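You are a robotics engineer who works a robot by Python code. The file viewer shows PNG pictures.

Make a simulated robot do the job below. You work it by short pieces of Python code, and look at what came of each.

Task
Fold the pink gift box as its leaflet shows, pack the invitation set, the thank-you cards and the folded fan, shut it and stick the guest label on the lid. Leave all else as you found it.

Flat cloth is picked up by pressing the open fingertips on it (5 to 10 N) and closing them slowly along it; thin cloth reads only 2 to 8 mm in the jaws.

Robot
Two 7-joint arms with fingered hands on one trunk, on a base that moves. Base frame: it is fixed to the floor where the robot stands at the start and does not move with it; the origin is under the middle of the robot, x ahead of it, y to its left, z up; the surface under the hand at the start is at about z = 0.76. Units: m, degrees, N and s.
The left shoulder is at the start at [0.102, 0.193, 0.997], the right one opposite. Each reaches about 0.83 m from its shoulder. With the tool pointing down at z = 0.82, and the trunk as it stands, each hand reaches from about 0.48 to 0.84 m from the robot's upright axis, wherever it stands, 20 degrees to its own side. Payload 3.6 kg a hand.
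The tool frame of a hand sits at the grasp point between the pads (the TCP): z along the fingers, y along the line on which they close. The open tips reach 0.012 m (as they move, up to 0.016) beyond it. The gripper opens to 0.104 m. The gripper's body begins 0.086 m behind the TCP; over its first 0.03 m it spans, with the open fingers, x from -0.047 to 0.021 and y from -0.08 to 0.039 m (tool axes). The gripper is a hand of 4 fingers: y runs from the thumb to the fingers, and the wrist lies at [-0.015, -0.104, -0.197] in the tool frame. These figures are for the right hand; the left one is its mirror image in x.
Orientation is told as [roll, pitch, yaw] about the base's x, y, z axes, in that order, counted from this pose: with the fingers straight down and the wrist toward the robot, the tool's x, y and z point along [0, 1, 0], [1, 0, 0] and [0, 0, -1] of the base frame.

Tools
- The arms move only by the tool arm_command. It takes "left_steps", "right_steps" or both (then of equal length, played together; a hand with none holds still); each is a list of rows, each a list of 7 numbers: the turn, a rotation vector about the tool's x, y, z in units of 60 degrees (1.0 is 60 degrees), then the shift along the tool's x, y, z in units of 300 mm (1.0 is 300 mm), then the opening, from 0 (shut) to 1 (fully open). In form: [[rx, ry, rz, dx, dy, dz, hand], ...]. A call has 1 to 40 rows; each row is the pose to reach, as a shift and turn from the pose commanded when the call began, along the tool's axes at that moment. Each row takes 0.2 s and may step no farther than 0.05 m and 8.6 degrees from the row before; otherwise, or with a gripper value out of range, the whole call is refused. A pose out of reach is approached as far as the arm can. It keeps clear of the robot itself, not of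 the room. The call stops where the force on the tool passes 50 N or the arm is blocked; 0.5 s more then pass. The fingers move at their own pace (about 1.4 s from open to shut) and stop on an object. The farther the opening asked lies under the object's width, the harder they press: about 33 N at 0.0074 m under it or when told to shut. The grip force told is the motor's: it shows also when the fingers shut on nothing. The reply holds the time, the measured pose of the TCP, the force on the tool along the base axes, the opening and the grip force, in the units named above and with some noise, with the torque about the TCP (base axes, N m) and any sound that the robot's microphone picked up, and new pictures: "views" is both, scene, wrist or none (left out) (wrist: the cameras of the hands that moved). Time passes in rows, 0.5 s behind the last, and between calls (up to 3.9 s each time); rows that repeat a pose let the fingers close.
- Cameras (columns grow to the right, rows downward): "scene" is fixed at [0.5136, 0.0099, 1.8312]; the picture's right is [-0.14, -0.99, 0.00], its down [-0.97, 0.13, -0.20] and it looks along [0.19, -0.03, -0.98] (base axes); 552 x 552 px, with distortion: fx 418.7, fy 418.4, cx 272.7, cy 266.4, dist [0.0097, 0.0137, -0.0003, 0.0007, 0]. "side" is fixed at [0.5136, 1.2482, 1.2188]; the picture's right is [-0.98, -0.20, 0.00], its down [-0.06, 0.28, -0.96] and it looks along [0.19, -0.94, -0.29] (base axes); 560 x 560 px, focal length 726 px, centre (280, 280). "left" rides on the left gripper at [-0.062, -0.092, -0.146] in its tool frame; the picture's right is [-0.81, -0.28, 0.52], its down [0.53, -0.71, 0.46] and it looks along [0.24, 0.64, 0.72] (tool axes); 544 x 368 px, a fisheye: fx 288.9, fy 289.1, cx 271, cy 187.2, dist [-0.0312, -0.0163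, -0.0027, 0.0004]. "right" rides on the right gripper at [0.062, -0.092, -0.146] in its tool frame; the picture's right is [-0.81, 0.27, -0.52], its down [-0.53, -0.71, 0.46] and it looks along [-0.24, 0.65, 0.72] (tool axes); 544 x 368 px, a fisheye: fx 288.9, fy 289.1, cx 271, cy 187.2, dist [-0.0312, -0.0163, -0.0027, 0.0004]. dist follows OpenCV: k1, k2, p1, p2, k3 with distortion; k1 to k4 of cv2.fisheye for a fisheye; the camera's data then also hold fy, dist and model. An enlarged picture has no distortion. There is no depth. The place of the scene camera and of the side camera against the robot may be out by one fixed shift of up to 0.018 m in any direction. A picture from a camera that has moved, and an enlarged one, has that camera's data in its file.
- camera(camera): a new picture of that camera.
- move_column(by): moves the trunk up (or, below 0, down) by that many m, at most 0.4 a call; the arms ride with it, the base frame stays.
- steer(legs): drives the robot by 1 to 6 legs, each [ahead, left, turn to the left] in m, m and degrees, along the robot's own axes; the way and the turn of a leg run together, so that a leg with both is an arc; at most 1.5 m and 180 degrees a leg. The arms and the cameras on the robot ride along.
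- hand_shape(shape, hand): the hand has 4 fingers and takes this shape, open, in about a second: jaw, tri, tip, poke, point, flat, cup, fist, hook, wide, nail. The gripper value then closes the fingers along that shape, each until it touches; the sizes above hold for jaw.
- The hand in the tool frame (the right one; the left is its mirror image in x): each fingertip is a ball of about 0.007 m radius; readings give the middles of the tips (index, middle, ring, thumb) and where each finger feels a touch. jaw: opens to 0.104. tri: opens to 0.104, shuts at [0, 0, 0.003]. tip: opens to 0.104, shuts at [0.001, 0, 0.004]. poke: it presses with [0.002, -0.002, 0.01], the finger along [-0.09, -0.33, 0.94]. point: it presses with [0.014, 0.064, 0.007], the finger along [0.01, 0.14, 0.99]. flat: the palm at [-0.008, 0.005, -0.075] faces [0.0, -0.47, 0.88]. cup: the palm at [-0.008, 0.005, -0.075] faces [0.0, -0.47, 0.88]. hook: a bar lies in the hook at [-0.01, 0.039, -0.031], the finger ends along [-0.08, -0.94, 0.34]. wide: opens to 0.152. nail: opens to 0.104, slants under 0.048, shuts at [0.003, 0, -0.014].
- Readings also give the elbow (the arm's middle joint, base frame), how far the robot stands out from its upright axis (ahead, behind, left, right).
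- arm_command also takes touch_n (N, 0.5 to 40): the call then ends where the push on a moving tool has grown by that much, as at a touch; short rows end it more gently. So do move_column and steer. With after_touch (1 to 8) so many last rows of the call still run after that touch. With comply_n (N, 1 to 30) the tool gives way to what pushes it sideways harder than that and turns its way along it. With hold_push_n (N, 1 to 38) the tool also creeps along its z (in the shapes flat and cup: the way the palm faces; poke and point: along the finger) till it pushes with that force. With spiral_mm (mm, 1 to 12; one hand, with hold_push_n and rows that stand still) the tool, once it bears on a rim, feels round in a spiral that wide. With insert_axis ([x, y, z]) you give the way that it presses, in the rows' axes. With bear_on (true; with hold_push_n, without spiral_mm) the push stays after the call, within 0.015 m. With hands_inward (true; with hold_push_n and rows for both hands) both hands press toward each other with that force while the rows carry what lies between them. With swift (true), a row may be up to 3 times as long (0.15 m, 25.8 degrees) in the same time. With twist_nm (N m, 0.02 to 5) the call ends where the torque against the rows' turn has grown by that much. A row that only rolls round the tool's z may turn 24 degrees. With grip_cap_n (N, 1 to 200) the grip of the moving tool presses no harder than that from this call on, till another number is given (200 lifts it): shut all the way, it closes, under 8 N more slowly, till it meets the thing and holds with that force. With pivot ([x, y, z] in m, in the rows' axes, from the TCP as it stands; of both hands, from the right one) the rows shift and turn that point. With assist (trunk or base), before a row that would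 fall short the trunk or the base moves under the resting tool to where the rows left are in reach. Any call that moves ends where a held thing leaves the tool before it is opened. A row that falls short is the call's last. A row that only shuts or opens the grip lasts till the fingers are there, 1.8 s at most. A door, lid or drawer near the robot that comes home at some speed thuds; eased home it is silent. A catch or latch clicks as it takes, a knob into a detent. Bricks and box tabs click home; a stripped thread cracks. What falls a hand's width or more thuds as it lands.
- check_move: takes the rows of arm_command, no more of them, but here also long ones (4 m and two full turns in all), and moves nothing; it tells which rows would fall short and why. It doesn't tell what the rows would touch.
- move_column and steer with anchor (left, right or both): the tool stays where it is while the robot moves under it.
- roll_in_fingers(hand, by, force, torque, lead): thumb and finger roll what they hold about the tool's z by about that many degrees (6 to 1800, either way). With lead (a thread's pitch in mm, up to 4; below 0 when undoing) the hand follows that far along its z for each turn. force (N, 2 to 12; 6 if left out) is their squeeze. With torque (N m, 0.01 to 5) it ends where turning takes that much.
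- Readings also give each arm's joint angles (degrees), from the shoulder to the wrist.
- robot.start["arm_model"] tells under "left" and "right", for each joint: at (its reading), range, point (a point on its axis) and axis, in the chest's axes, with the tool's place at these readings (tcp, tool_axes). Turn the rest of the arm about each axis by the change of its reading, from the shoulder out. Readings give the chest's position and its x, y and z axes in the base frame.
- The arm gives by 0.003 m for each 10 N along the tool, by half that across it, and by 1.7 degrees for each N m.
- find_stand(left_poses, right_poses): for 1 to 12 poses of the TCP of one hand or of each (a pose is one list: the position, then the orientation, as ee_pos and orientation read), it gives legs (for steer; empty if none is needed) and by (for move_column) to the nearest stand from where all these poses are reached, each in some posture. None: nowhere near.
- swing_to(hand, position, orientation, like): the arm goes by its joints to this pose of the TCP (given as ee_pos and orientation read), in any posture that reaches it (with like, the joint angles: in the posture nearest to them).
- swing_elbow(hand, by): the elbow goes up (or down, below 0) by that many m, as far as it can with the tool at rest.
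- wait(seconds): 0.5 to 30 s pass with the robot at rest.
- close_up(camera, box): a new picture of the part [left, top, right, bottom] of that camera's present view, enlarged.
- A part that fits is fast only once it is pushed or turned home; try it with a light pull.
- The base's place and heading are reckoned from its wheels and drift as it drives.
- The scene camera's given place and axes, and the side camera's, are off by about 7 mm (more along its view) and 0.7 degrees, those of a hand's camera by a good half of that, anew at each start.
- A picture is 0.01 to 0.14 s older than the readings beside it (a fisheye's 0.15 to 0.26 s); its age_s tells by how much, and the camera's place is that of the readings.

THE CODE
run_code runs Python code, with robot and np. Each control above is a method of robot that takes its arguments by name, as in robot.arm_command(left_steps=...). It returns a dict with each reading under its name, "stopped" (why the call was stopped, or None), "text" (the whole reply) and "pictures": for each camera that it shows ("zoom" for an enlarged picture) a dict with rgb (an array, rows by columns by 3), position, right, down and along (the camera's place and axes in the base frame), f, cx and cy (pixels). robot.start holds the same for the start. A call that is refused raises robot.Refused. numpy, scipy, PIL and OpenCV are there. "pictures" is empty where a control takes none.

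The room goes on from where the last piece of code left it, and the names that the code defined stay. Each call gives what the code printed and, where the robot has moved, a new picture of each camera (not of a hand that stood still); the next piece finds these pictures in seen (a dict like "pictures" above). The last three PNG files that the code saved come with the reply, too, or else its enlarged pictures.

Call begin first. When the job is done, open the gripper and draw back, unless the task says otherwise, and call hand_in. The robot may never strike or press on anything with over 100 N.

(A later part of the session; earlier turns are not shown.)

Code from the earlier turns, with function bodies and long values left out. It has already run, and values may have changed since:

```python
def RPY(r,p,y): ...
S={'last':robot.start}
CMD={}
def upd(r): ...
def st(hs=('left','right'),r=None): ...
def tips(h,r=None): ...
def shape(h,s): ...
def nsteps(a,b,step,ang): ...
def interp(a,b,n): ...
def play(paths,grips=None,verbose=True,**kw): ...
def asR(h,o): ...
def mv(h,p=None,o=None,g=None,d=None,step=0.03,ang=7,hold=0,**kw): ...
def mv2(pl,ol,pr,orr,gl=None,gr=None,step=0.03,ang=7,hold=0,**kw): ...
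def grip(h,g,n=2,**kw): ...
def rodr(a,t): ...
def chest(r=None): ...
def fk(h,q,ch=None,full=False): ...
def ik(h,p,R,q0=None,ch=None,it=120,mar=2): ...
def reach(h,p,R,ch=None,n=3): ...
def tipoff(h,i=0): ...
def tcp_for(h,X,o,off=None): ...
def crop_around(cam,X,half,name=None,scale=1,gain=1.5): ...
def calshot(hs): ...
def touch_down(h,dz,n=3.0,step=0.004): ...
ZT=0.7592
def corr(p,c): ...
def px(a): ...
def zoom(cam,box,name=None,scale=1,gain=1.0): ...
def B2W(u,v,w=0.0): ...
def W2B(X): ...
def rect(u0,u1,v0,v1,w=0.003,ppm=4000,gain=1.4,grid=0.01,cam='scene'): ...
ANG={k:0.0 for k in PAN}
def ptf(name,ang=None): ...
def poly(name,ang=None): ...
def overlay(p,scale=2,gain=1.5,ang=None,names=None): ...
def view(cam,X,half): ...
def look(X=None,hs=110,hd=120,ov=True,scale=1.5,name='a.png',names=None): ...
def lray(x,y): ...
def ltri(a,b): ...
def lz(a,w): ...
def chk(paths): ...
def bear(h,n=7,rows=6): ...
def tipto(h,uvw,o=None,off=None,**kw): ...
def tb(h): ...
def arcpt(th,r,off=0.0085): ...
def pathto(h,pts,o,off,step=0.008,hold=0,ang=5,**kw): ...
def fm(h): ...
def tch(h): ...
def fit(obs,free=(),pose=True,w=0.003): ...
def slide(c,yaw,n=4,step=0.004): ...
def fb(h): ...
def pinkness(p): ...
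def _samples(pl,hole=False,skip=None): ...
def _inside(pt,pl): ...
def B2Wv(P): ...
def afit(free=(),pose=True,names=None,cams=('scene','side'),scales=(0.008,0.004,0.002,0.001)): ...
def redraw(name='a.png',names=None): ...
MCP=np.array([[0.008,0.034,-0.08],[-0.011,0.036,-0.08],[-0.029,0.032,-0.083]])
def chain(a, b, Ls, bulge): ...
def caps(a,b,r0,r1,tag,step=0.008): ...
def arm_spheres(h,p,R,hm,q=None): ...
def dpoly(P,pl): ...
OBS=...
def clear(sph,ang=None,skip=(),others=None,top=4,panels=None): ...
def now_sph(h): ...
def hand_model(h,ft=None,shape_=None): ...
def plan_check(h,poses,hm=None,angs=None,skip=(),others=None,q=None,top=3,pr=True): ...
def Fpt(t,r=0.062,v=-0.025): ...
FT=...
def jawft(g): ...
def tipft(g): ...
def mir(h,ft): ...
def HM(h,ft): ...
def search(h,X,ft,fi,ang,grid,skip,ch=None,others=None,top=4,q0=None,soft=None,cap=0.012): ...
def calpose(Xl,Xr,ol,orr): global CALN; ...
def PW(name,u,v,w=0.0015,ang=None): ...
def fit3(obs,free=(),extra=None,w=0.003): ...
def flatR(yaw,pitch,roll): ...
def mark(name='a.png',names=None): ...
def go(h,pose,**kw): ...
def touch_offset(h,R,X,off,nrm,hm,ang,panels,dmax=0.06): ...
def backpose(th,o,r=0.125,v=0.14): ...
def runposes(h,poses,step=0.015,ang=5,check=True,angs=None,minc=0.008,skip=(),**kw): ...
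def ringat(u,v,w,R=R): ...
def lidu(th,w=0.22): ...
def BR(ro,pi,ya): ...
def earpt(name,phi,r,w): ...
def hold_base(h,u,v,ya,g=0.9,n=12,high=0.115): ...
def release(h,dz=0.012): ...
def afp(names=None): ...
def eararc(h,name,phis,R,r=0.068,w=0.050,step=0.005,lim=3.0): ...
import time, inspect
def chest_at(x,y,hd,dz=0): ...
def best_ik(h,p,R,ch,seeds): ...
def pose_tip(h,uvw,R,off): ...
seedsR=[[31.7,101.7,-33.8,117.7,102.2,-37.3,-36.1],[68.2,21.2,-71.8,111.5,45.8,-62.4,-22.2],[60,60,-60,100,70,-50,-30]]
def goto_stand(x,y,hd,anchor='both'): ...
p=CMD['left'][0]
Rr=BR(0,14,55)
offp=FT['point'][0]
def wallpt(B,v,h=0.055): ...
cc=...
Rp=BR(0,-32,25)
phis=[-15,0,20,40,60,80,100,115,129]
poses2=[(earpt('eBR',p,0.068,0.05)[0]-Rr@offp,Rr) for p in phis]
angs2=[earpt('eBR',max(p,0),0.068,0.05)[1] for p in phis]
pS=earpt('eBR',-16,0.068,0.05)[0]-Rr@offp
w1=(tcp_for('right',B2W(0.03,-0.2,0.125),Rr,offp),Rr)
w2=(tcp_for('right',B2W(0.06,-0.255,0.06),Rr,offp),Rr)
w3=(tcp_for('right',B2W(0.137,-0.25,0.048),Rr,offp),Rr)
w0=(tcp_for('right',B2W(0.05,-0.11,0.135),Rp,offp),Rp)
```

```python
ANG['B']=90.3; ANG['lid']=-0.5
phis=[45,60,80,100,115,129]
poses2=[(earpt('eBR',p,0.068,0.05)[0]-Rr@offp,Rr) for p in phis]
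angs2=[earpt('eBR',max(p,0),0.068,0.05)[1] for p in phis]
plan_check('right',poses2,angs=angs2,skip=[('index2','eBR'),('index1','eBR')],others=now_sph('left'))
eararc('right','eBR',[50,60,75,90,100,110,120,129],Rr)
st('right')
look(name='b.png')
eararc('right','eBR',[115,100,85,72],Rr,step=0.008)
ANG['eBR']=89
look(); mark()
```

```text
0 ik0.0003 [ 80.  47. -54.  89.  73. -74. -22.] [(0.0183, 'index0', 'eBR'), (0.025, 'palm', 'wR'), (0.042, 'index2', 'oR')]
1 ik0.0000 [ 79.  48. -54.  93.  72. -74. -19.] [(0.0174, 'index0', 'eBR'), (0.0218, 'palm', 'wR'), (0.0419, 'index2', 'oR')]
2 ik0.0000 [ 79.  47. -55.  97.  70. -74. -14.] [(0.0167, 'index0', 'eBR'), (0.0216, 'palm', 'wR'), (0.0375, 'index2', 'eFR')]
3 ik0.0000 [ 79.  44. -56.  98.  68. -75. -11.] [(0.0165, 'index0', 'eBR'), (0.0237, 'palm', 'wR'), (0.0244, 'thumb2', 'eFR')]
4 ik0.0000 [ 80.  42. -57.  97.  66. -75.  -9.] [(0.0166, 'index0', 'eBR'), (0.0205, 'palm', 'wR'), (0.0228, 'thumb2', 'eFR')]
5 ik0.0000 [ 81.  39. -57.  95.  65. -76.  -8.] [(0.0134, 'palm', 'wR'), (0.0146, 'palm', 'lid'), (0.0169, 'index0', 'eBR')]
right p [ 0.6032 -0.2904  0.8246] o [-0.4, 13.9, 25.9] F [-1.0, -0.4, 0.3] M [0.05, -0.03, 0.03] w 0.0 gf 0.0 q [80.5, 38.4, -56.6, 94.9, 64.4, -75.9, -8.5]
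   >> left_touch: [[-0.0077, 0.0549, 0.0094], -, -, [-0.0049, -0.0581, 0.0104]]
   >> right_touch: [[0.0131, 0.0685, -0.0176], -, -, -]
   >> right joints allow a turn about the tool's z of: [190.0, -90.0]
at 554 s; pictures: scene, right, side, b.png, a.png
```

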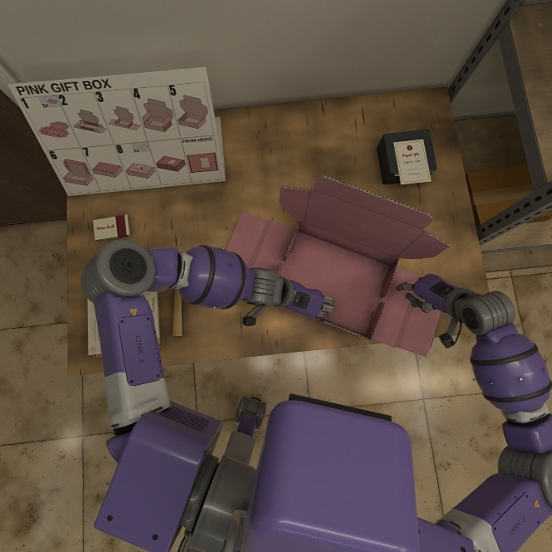

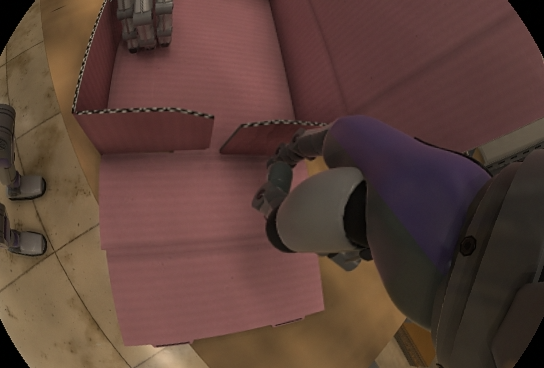

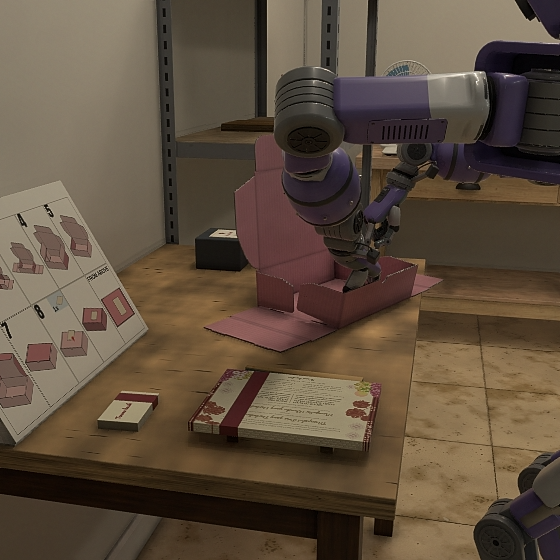

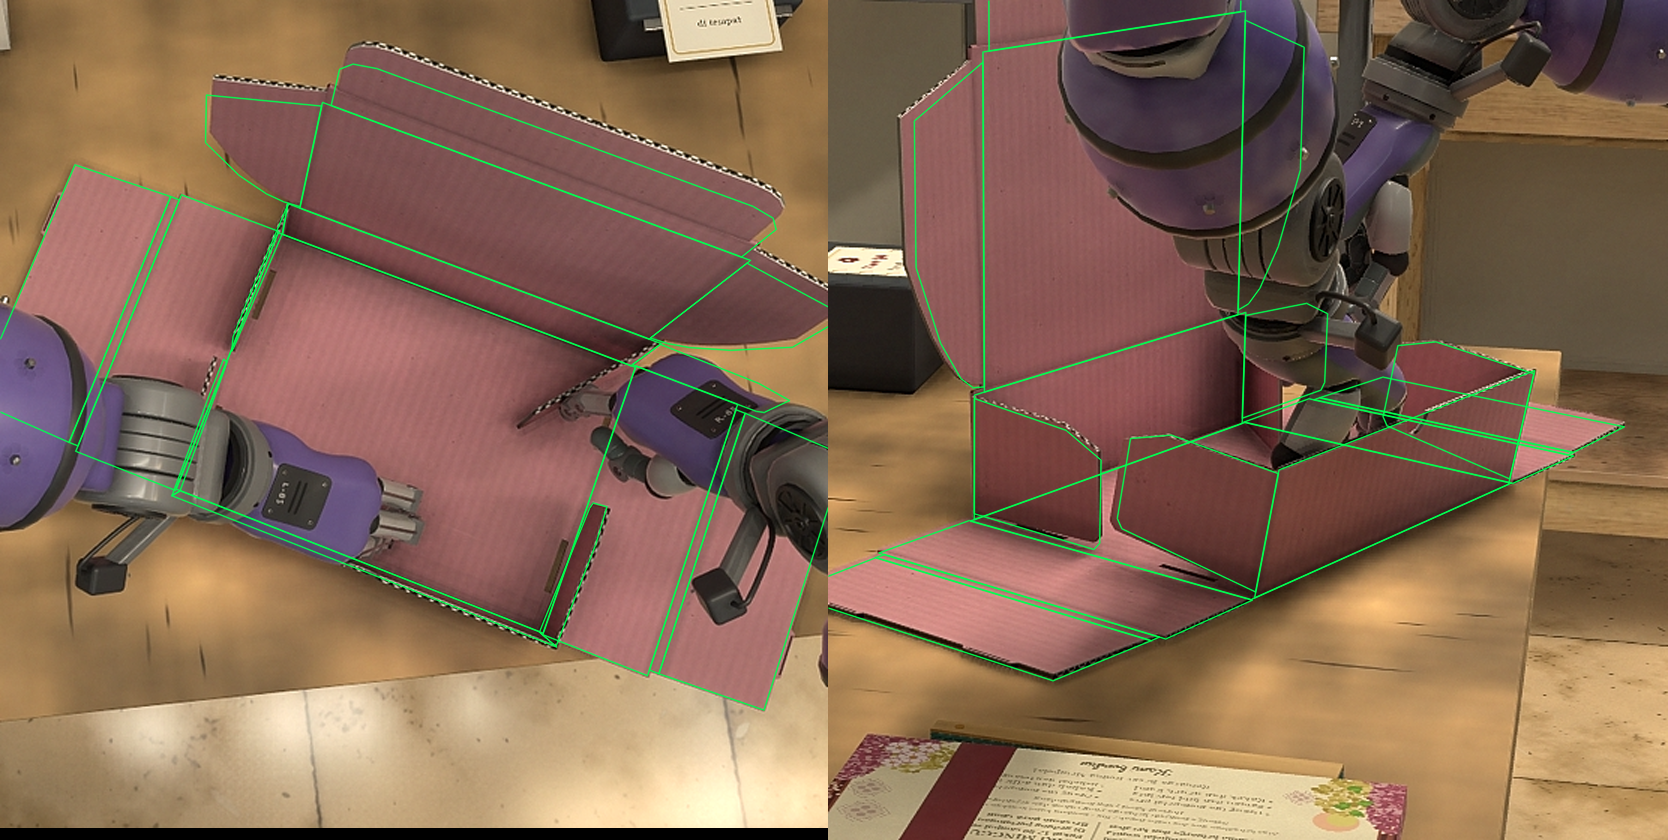

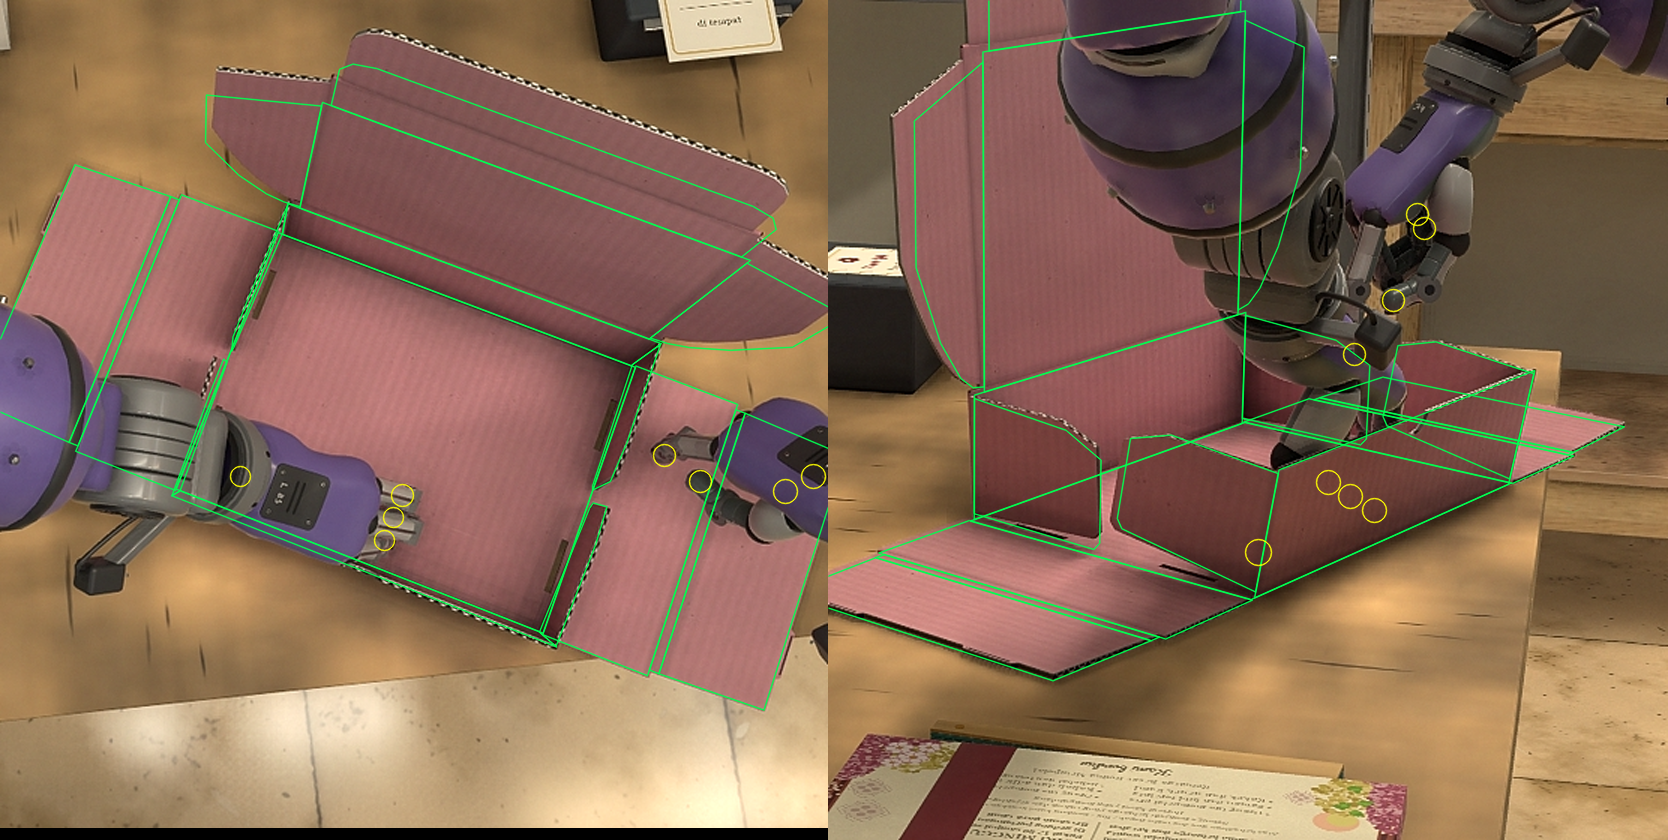

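```python
fit([('lid',0.3595,0.12,(963,45)),('eBL',0.152,0.221,(1097,446)),('B',0.17,0.1283,(971,392)),('wL',0.331,0.184,(892,115)),('wL',0.331,0.184,(218,68))],free=('B','lid'),pose=False)
def sideang(s,o,b,i=None):
    a=dict(ANG); a['o'+s]=o; a['b'+s]=b; a['i'+s]=b if i is None else i; return a
def innerpt(s,a,u,d,off=0.007):
    sg=1 if s=='L' else -1
    return PW('i'+s,u,sg*(0.2113+d),-off,a)
ANG['F']=85
states=[(0,0),(15,3),(35,8),(60,10),(90,10),(90,22)]
res=[]
ftp=FT['point']; hmP=HM('right',ftp)
for ro in (0,-20,-40,-60,-80):
  for pi in (0,-20,-40,-55,-70):
    for ya in (0,20,40,60,80,100):
        R_=BR(ro,pi,ya); w=9
        for (o,b) in states:
            a=sideang('R',o,b); X=innerpt('R',a,-0.074,0.05)
            c=clear(arm_spheres('right',X-R_@offp,R_,hmP),a,[('index2','iR'),('index1','iR')],None,1,panels=['iR','oR','F','eFR'])[0]
            c2=clear(arm_spheres('right',X-R_@offp,R_,hmP),a,[],None,1,panels=['iR'])[0]
            if c[0]<w: w=c[0]; cc=c+(o,b)
            if o==0: c0=c2
        if w>0.001:
            a=sideang('R',0,0); X=innerpt('R',a,-0.074,0.05)
            bi=best_ik('right',X-R_@offp,R_,chest(),seedsR)
            res.append((w,(ro,pi,ya),cc,c0,None if bi is None else bi[1].round(0).tolist()))
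res.sort(key=lambda x:-x[0])
for r_ in res[:25]: print(r_[1:])
```

```text
BOX {'c': array([ 0.6633, -0.1505]), 'yaw': -28.875} {'B': 86.4, 'lid': -0.8} res mm [3.4 0.4 1.3 1.1 1.8]
((-40, -55, 40), (0.0121, 'thumb2', 'iR', 90, 22), (-0.0071, 'index1', 'iR'), [38.0, 55.0, -82.0, 87.0, 83.0, 77.0, -52.0])
((0, -55, 80), (0.0118, 'index0', 'iR', 15, 3), (-0.0071, 'index2', 'iR'), None)
((0, -40, 80), (0.0116, 'index0', 'iR', 15, 3), (-0.0084, 'index2', 'iR'), [55.0, 45.0, -41.0, 40.0, 142.0, -88.0, -123.0])
((-20, -55, 20), (0.0114, 'index0', 'iR', 35, 8), (-0.0069, 'index2', 'iR'), [40.0, 56.0, -86.0, 93.0, 93.0, 78.0, -49.0])
((-80, -20, 60), (0.0113, 'index0', 'iR', 0, 0), (-0.007, 'index1', 'iR'), [4.0, 48.0, -33.0, 99.0, -114.0, -50.0, 80.0])
((-20, 0, 100), (0.0111, 'index0', 'iR', 35, 8), (-0.009, 'index2', 'iR'), [45.0, 61.0, -30.0, 91.0, 101.0, -63.0, -104.0])
((-20, 0, 20), (0.0108, 'middle0', 'iR', 35, 8), (-0.009, 'index2', 'iR'), [34.0, 70.0, -49.0, 133.0, 3.0, -63.0, 48.0])
((-20, -20, 100), (0.0107, 'middle0', 'iR', 15, 3), (-0.0089, 'index2', 'iR'), [49.0, 54.0, -34.0, 67.0, 125.0, -73.0, -125.0])
((-80, -20, 100), (0.0107, 'middle0', 'iR', 0, 0), (-0.007, 'index1', 'iR'), [26.0, 56.0, -40.0, 72.0, 13.0, 62.0, -38.0])
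((-40, -55, 20), (0.0106, 'index0', 'iR', 90, 10), (-0.0071, 'index1', 'iR'), [31.0, 45.0, -73.0, 91.0, -86.0, -86.0, 110.0])
((-60, -20, 80), (0.0106, 'middle0', 'iR', 15, 3), (-0.0078, 'index1', 'iR'), [6.0, 61.0, -22.0, 97.0, 22.0, 31.0, -35.0])
((0, -55, 0), (0.0105, 'index0', 'iR', 35, 8), (-0.0071, 'index2', 'iR'), [30.0, 53.0, -72.0, 94.0, 92.0, 74.0, -42.0])
((-40, -55, 60), (0.0104, 'thumb2', 'iR', 90, 22), (-0.0071, 'index1', 'iR'), [13.0, 45.0, -28.0, 75.0, 23.0, 55.0, -8.0])
((-60, -40, 80), (0.0104, 'middle0', 'iR', 0, 0), (-0.0084, 'index1', 'iR'), [14.0, 50.0, -27.0, 78.0, 16.0, 53.0, -19.0])
((0, 0, 80), (0.0103, 'middle0', 'iR', 15, 3), (-0.0087, 'index2', 'iR'), [62.0, 67.0, -54.0, 89.0, 108.0, -58.0, -77.0])
((-20, -55, 0), (0.0102, 'index0', 'iR', 90, 10), (-0.0069, 'index2', 'iR'), [34.0, 45.0, -78.0, 95.0, -77.0, -90.0, 115.0])
((-60, -55, 40), (0.0101, 'thumb2', 'iR', 90, 10), (-0.0096, 'index1', 'iR'), [21.0, 40.0, -57.0, 82.0, -104.0, -79.0, 112.0])
((0, -20, 80), (0.01, 'thumb2', 'iR', 0, 0), (-0.0086, 'index2', 'iR'), [47.0, 56.0, -33.0, 71.0, 123.0, -70.0, -101.0])
((-60, -40, 40), (0.0099, 'index0', 'iR', 90, 10), (-0.0084, 'index1', 'iR'), [-1.0, 29.0, -19.0, 98.0, -120.0, -44.0, 101.0])
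((-60, -40, 60), (0.0099, 'middle0', 'iR', 0, 0), (-0.0084, 'index1', 'iR'), [-1.0, 18.0, 8.0, 91.0, -18.0, 38.0, -7.0])
((0, -40, 60), (0.0098, 'thumb2', 'iR', 0, 0), (-0.0084, 'index2', 'iR'), [28.0, 54.0, -27.0, 70.0, 155.0, -59.0, -122.0])
((-80, 0, 100), (0.0097, 'thumb2', 'iR', 0, 0), (-0.006, 'index1', 'iR'), [24.0, 68.0, -43.0, 90.0, 19.0, 43.0, -56.0])
((-20, -55, 40), (0.0095, 'index0', 'iR', 35, 8), (-0.0069, 'index2', 'iR'), [7.0, 43.0, -21.0, 83.0, 24.0, 45.0, -1.0])
((0, -20, 0), (0.0094, 'index0', 'iR', 35, 8), (-0.0086, 'index2', 'iR'), [-3.0, 49.0, -17.0, 127.0, -25.0, -42.0, 69.0])
((0, -70, 0), (0.0094, 'middle1', 'F', 90, 22), (-0.0089, 'index1', 'iR'), [7.0, 14.0, -7.0, 73.0, 19.0, 57.0, -4.0])
at 554 s; pictures: none, as the robot has not moved
```

```python
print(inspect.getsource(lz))
for xy in [(0,717),(300,688),(585,660),(826,635)]: print(lz(*xy,ZT))
print(B2W(-0.091,-0.283))
p=CMD['left'][0]
r=play({'left':interp(CMD['left'],(p,BR(2,0,-90)),7)+[(p,BR(2,0,-90))]*3},hold_push_n=12,bear_on=True)
print(tb('left'))
c=CMD['right']
runposes('right',[(c[0]+[0,0,0.03],c[1]),(tcp_for('right',B2W(-0.03,-0.23,0.14),BR(0,0,55),offp),BR(0,0,55))],minc=0.004)
shape('right','flat'); st('right'); print(np.round(S['last']['right_fingertips'],4))
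look(); mark()
```

```text
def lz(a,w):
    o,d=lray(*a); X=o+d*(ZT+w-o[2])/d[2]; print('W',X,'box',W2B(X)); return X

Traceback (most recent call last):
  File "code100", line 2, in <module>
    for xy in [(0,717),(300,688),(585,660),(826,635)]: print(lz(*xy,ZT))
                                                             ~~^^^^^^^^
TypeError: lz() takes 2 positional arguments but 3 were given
at 554 s; pictures: none, as the robot has not moved
```

```python
for xy in [(0,717),(300,688),(585,660),(826,635)]: lz(xy,0)
print(B2W(-0.091,-0.283))
p=CMD['left'][0]
r=play({'left':interp(CMD['left'],(p,BR(2,0,-90)),7)+[(p,BR(2,0,-90))]*3},hold_push_n=12,bear_on=True)
print(tb('left'))
c=CMD['right']
runposes('right',[(c[0]+[0,0,0.03],c[1]),(tcp_for('right',B2W(-0.03,-0.23,0.14),BR(0,0,55),offp),BR(0,0,55))],minc=0.004)
shape('right','flat'); st('right'); print(np.round(S['last']['right_fingertips'],4))
look(); mark()
```

```text
W [0.5064 0.1457 0.7592] box [-0.2804  0.1836 -0.    ]
W [ 0.4997 -0.0536  0.7592] box [-0.19    0.0058 -0.    ]
W [ 0.4936 -0.2439  0.7592] box [-0.1035 -0.1637 -0.    ]
W [ 0.4893 -0.4057  0.7592] box [-0.0291 -0.3075 -0.    ]
[ 0.4469 -0.3544  0.7592]
left p [ 0.6221 -0.0782  0.7738] o [2.6, -0.1, -118.7] F [0.5, 0.4, 12.4] M [-0.68, 0.25, 0.03] w 0.0937 gf 0.1 q [-62.7, 140.4, 55.6, 101.8, 113.6, -24.4, -52.8]
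   >> left_touch: [[-0.0073, 0.0512, 0.0096], [0.0072, 0.0561, 0.0114], -, -]
   >> left joints allow a turn about the tool's z of: [20.0, -10.0]
[[-0.0785 -0.0079  0.0095]
 [-0.0595 -0.0108  0.0116]
 [-0.0438 -0.0104  0.0146]
 [-0.0707  0.0981  0.0113]]
right min clearance (0.0146, 'index1', 'eBR', 0, 10)
right p [ 0.4769 -0.377   0.9012] o [0.6, 0.0, 26.1] F [0.2, 0.0, 0.4] M [-0.02, 0.01, 0.0] w 0.0959 gf 0.0 q [64.7, 75.1, -40.0, 113.5, 93.2, -58.1, -25.4]
   >> left_touch: [-, [0.0071, 0.0549, 0.0112], -, -]
[[ 0.012   0.0925 -0.0213]
 [-0.0111  0.0976 -0.0108]
 [-0.0328  0.0887 -0.0159]
 [ 0.0417  0.056  -0.0482]]
at 559 s; pictures: scene, right, left, side, a.png
```

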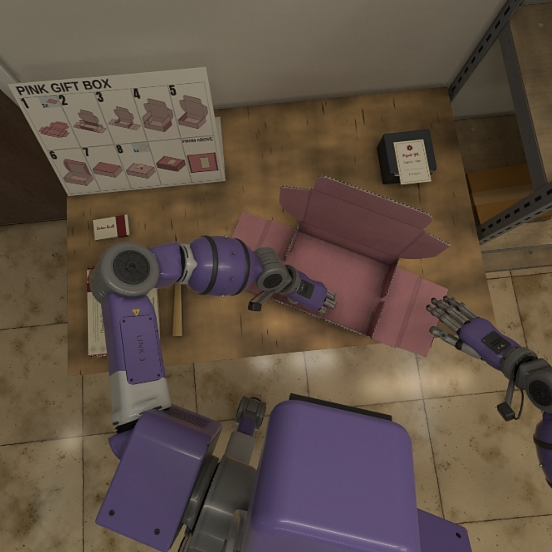

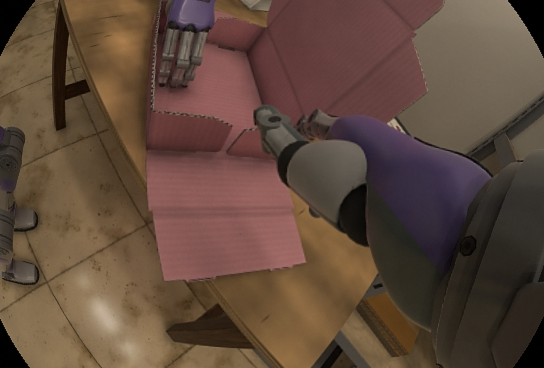

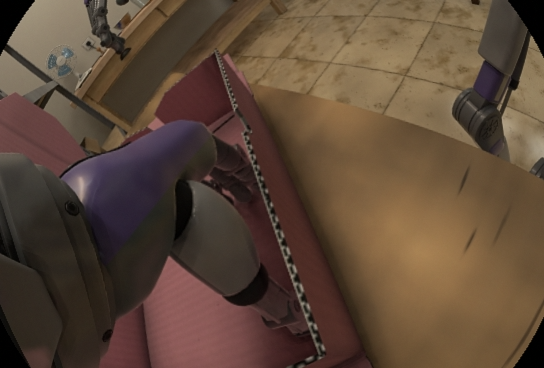

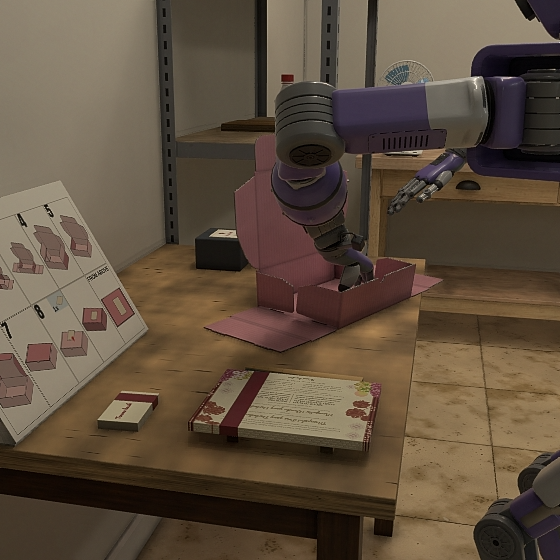

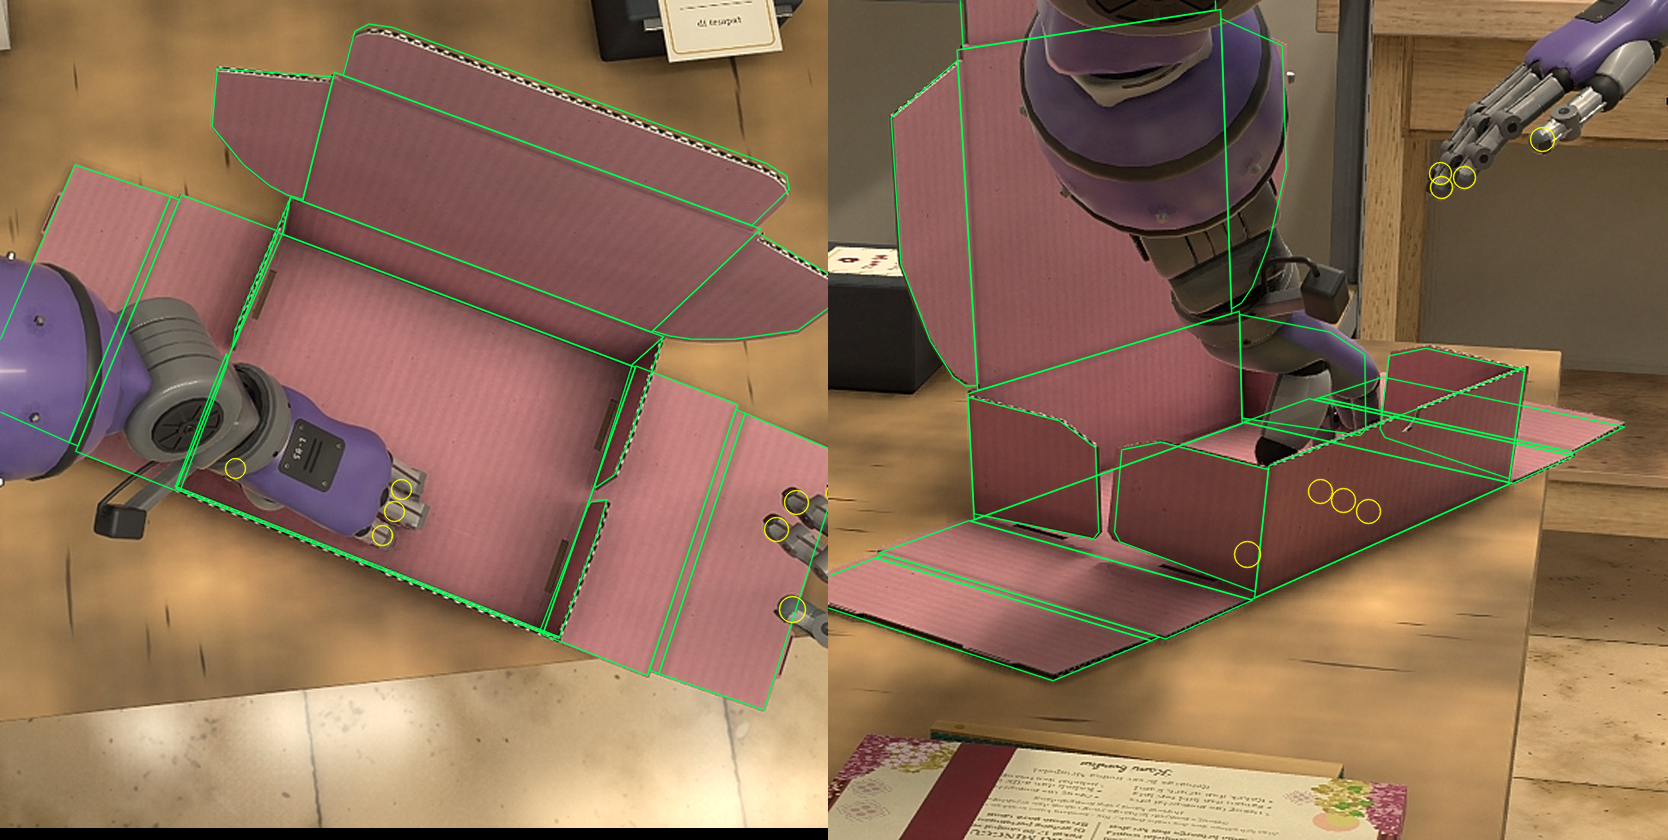

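```python
OBS['table']=([0.490,-0.53,0.66],[1.2,0.56,0.7592])
upd(robot.wait(seconds=0.5)); ftF=np.array(S['last']['right_fingertips']); print(ftF.round(4)); print(MCP)
offF=ftF[1]
def tp(X,R,off): return (np.array(X,float)-R@off,R)
RA=RPY(0,-27,12)
A0=tp([0.41,-0.36,ZT+0.08],RA,offF); A1=tp([0.415,-0.36,ZT-0.028],RA,offF); A2=tp([0.474,-0.346,ZT-0.028],RA,offF); A3=tp([0.478,-0.342,ZT+0.04],RA,offF)
seq=[A0,A1,A2,A3]; angs=[ANG,ANG,ANG,sideang('R',15,3)]
for (o,b,u,pi,ya) in [(22,5,-0.05,-24,60),(35,8,-0.025,-18,78),(60,10,-0.015,-12,85),(90,10,-0.015,-10,85),(90,25,-0.015,0,85),(90,42,-0.015,15,85)]:
    a=sideang('R',o,b); seq.append(tp(innerpt('R',a,u,0.05),BR(0,pi,ya),offF)); angs.append(a)
plan_check('right',seq,angs=angs,skip=[('middle2','iR')],others=now_sph('left'))
chk({'right':seq})
```

```text
[[ 0.012   0.0968 -0.0246]
 [-0.0111  0.1063 -0.0189]
 [-0.032   0.0972 -0.0235]
 [ 0.04    0.0569 -0.0474]]
[[ 0.008  0.034 -0.08 ]
 [-0.011  0.036 -0.08 ]
 [-0.029  0.032 -0.083]]
0 ik0.0247 [ 130.  115. -145.  116.  162.  -24. -115.] [(0.0851, 'ring2', 'iR'), (0.1061, 'middle2', 'table'), (0.1172, 'middle2', 'bR')]
1 ik0.1072 [ 122.  100. -145.  114.  162.  -12. -111.] [(0.047, 'ring2', 'iR'), (0.068, 'middle2', 'table'), (0.0895, 'index2', 'bR')]
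2 ik0.0000 [   3.   55.  -16.   93.  157.  -25. -123.] [(0.0079, 'index1', 'iR'), (0.009, 'middle2', 'table'), (0.0415, 'index2', 'bR')]
3 ik0.0000 [  -9.   65.   -6.  107.  161.  -17. -119.] [(-0.009, 'middle1', 'iR'), (0.0341, 'index2', 'bR'), (0.0348, 'middle2', 'table')]
4 ik0.0000 [  25.   73.  -31.   93.  151.  -39. -107.] [(-0.0092, 'index1', 'iR'), (0.0409, 'index2', 'bR'), (0.0442, 'middle2', 'table')]
5 ik0.0000 [ 55.  65. -42.  80. 128. -64. -93.] [(-0.0012, 'index1', 'iR'), (0.0422, 'middle2', 'bR'), (0.0488, 'middle2', 'oR')]
6 ik0.0000 [ 68.  62. -47.  86. 117. -70. -79.] [(0.0077, 'index2', 'iR'), (0.0422, 'middle2', 'bR'), (0.0488, 'middle2', 'oR')]
7 ik0.0000 [ 72.  59. -50.  95. 109. -66. -65.] [(0.0091, 'index2', 'iR'), (0.0422, 'middle2', 'bR'), (0.0488, 'middle2', 'oR')]
8 ik0.0002 [ 79.  56. -56. 100.  97. -69. -51.] [(0.0092, 'index2', 'iR'), (0.04, 'ring2', 'bR'), (0.0466, 'ring2', 'oR')]
9 ik0.0000 [ 88.  48. -63. 103.  84. -79. -36.] [(0.0077, 'ring2', 'iR'), (0.0359, 'ring2', 'bR'), (0.0422, 'ring2', 'oR')]
every row is in reach
right fingertips at the last pose, as now bent (base frame): [[0.588, -0.206, 0.859], [0.612, -0.212, 0.852], [0.625, -0.23, 0.859], [0.547, -0.217, 0.892]]
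at 560 s; pictures: scene, right, side
```

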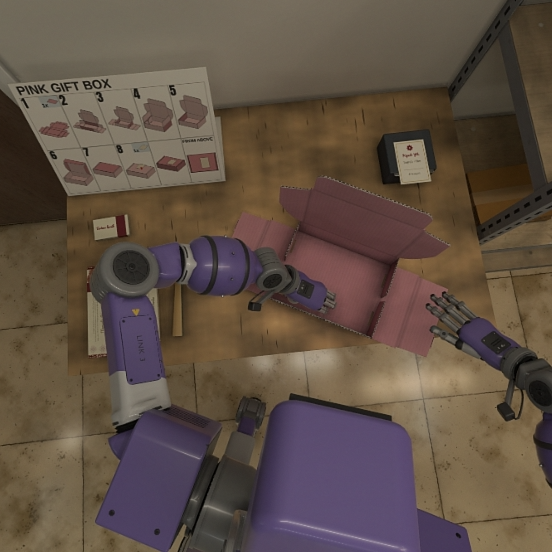

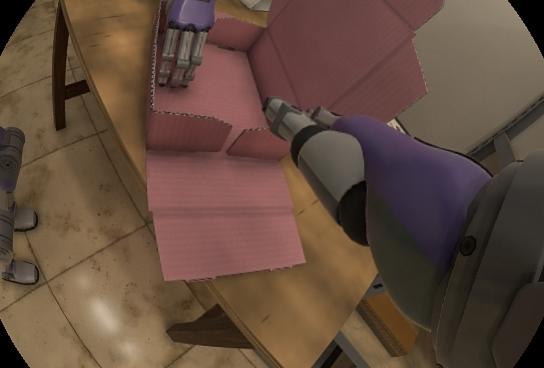

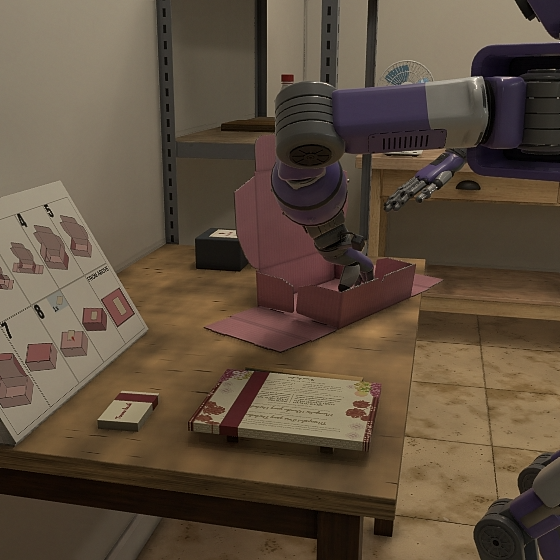

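```python
for ya,pi in [(25,-22),(35,-22),(45,-22),(35,-15)]:
    RA=RPY(0,pi,ya); dv=np.array([np.cos(np.radians(ya)),np.sin(np.radians(ya)),0])
    X2=np.array([0.471,-0.335,ZT-0.032])
    X1=X2-dv*0.06
    seq=[tp(X1+[0,0,0.10],RA,offF),tp(X1,RA,offF),tp(X2,RA,offF),tp(X2+[0,0,0.06],RA,offF)]
    print(ya,pi,W2B(X2))
    plan_check('right',seq,angs=[ANG,ANG,ANG,sideang('R',15,3)],top=2)
```

```text
25 -22 [-0.0793 -0.2544 -0.032 ]
0 ik0.0148 [ 130.  103. -145.  106.  162.  -33. -116.] [(0.0648, 'middle2', 'iR'), (0.093, 'middle2', 'table')]
1 ik0.0858 [ 121.   92. -145.  106.  162.  -21. -115.] [(0.0371, 'middle2', 'iR'), (0.0664, 'middle2', 'table')]
2 ik0.0000 [  17.   65.  -32.   88.  154.  -32. -118.] [(0.0081, 'ring1', 'iR'), (0.012, 'middle2', 'table')]
3 ik0.0000 [   8.   76.  -24.  100.  161.  -28. -117.] [(0.0007, 'middle1', 'iR'), (0.0268, 'middle2', 'table')]
35 -22 [-0.0793 -0.2544 -0.032 ]
0 ik0.0000 [  -5.   82.   -6.   91.  161.  -49. -118.] [(0.0641, 'middle2', 'iR'), (0.0873, 'ring2', 'table')]
1 ik0.0000 [  20.   63.  -26.   71.  145.  -56. -119.] [(0.036, 'middle2', 'iR'), (0.0575, 'ring2', 'table')]
2 ik0.0000 [  25.   61.  -30.   78.  140.  -48. -112.] [(0.0081, 'ring1', 'iR'), (0.0083, 'ring2', 'table')]
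3 ik0.0000 [  19.   71.  -26.   91.  145.  -44. -108.] [(0.0012, 'middle1', 'iR'), (0.0257, 'ring2', 'table')]
45 -22 [-0.0793 -0.2544 -0.032 ]
0 ik0.0000 [  38.   78.  -44.   78.  153.  -63. -116.] [(0.0642, 'middle2', 'iR'), (0.0804, 'ring2', 'table')]
1 ik0.0002 [  43.   61.  -46.   56.  146.  -69. -124.] [(0.0361, 'middle2', 'iR'), (0.0468, 'ring2', 'table')]
2 ik0.0002 [  43.   60.  -48.   67.  143.  -59. -118.] [(0.0044, 'ring2', 'table'), (0.0076, 'ring1', 'iR')]
3 ik0.0002 [  42.   70.  -46.   80.  146.  -56. -112.] [(-0.0, 'ring1', 'iR'), (0.024, 'ring2', 'table')]
35 -15 [-0.0793 -0.2544 -0.032 ]
0 ik0.0003 [  92.   92. -107.   97.  162.  -42. -116.] [(0.0641, 'middle2', 'iR'), (0.0881, 'ring2', 'table')]
1 ik0.0000 [  37.   76.  -57.   80.  160.  -44. -124.] [(0.036, 'middle2', 'iR'), (0.0573, 'ring2', 'table')]
2 ik0.0000 [  43.   72.  -60.   86.  152.  -36. -114.] [(0.0038, 'ring1', 'iR'), (0.0082, 'ring2', 'table')]
3 ik0.0002 [  45.   81.  -59.   97.  152.  -34. -107.] [(-0.0024, 'middle1', 'iR'), (0.0267, 'ring2', 'table')]
at 560 s; pictures: none, as the robot has not moved
```

```python
RA=RPY(0,-21,38)
X2=np.array([0.470,-0.337,ZT-0.032]); X1=np.array([0.445,-0.398,ZT-0.032])
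runposes('right',[tp([0.47,-0.39,ZT+0.07],RPY(0,-15,38),offF),tp(X1+[0,0,0.06],RA,offF),tp(X1,RA,offF)],minc=0.008)
st('right')
r=runposes('right',[tp(X2,RA,offF)],minc=0.004,touch_n=3,step=0.008); print(r['stopped'])
st('right'); print(tb('right'))
look(B2W(0,-0.15,0.04)); mark()
```

```text
right min clearance (0.0308, 'middle2', 'iR', 16, 19)
right p [ 0.3654 -0.4483  0.6729] o [-0.1, -21.0, 38.5] F [-0.2, -0.2, 0.5] M [-0.02, 0.01, -0.01] w 0.0 gf 0.1 q [36.5, 59.6, -33.9, 58.4, 140.1, -65.7, -117.5]
   >> left_touch: [-, [0.0071, 0.0562, 0.0116], -, -]
   >> right joints allow a turn about the tool's z of: [90.0, -80.0]
right min clearance (0.0081, 'ring2', 'table', 8, 9)
None
right p [ 0.389  -0.3826  0.6714] o [-0.1, -20.8, 37.9] F [-0.6, -0.2, 0.0] M [0.0, 0.03, -0.02] w 0.0 gf 0.1 q [29.4, 62.0, -34.7, 76.8, 140.4, -50.2, -112.6]
   >> left_touch: [-, [0.0072, 0.0566, 0.0119], -, -]
   >> right joints allow a turn about the tool's z of: [80.0, -110.0]
[[-0.1073 -0.2572 -0.0298]
 [-0.0814 -0.2549 -0.0324]
 [-0.0662 -0.2725 -0.0313]
 [-0.1506 -0.2864 -0.0233]]
at 567 s; pictures: scene, right, side, a.png
```

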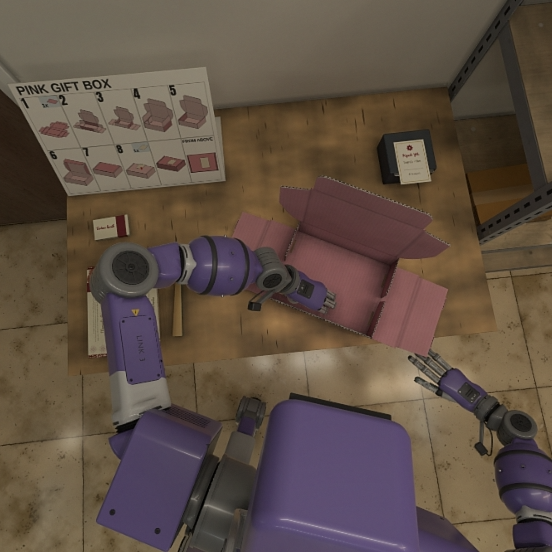

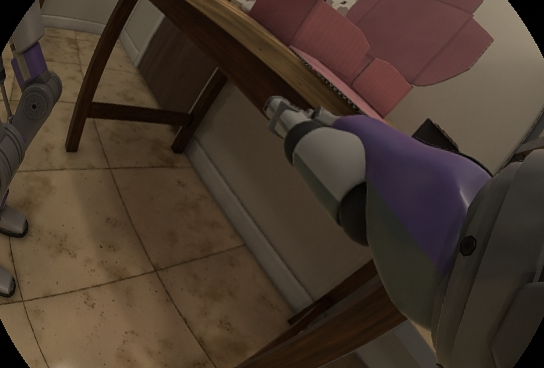

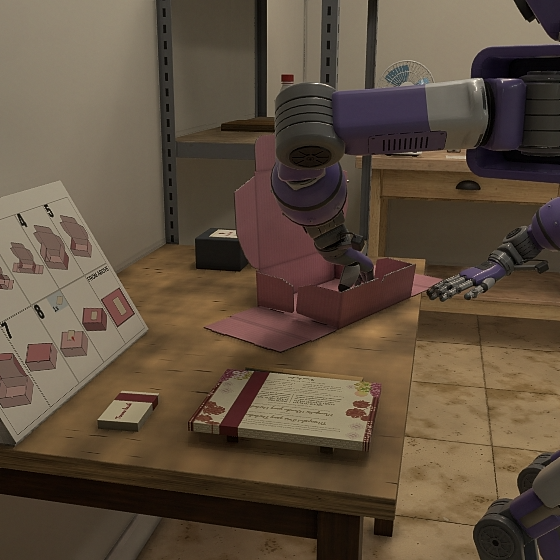

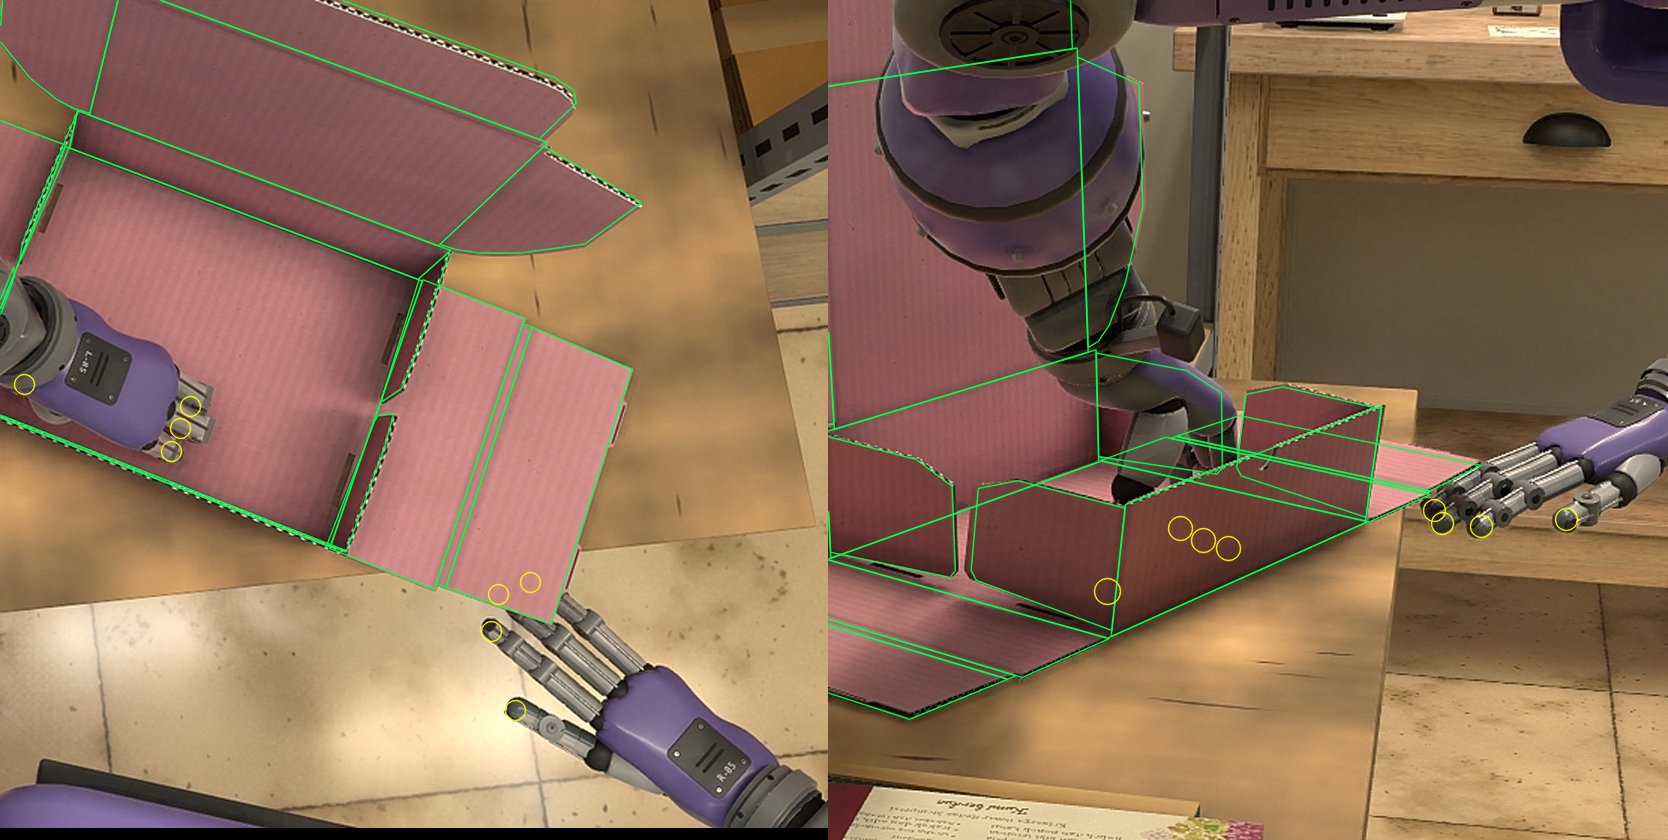

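```python
r=runposes('right',[tp([0.472,-0.335,ZT+0.012],RA,offF)],check=False,step=0.005,touch_n=5); print(r['stopped']); st('right')
seq=[tp(B2W(-0.05,-0.25,0.022),BR(0,-21,72),offF)]
for (o,b,u,pi,ya) in [(22,5,-0.03,-20,76),(35,8,-0.02,-18,80)]:
    a=sideang('R',o,b); seq.append(tp(innerpt('R',a,u,0.05),BR(0,pi,ya),offF))
r=runposes('right',seq,check=False,step=0.006,touch_n=5,hold=2); print(r['stopped']); st()
ANG.update(sideang('R',35,8))
look(B2W(0,-0.15,0.04)); mark()
```

```text
None
right p [ 0.3937 -0.3855  0.7133] o [-0.1, -20.8, 37.8] F [-0.5, -1.7, -0.5] M [-0.03, 0.03, -0.04] w 0.0 gf 0.0 q [26.9, 68.4, -32.1, 85.5, 141.7, -47.5, -107.6]
   >> left_touch: [-, [0.0073, 0.056, 0.0118], -, -]
   >> right_touch: [-, [-0.0085, 0.0879, -0.0482], -, -]
   >> right joints allow a turn about the tool's z of: [80.0, -120.0]
None
left p [ 0.621  -0.0788  0.7742] o [2.6, 0.0, -118.7] F [0.8, -0.3, 12.2] M [-0.65, 0.23, 0.03] w 0.093 gf 0.0 q [-62.4, 140.3, 55.7, 102.0, 113.6, -24.7, -52.8]
right p [ 0.4659 -0.4154  0.7867] o [-0.1, -17.9, 50.9] F [0.6, -0.7, -0.7] M [0.03, 0.02, -0.03] w 0.0 gf 0.0 q [56.6, 61.5, -39.8, 75.3, 124.8, -69.5, -93.1]
   >> left_touch: [-, [0.0068, 0.0561, 0.0124], -, -]
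   >> right_touch: [-, [-0.0068, 0.1156, -0.0201], -, -]
   >> right joints allow a turn about the tool's z of: [50.0, -100.0]
at 575 s; pictures: scene, right, side, a.png
```

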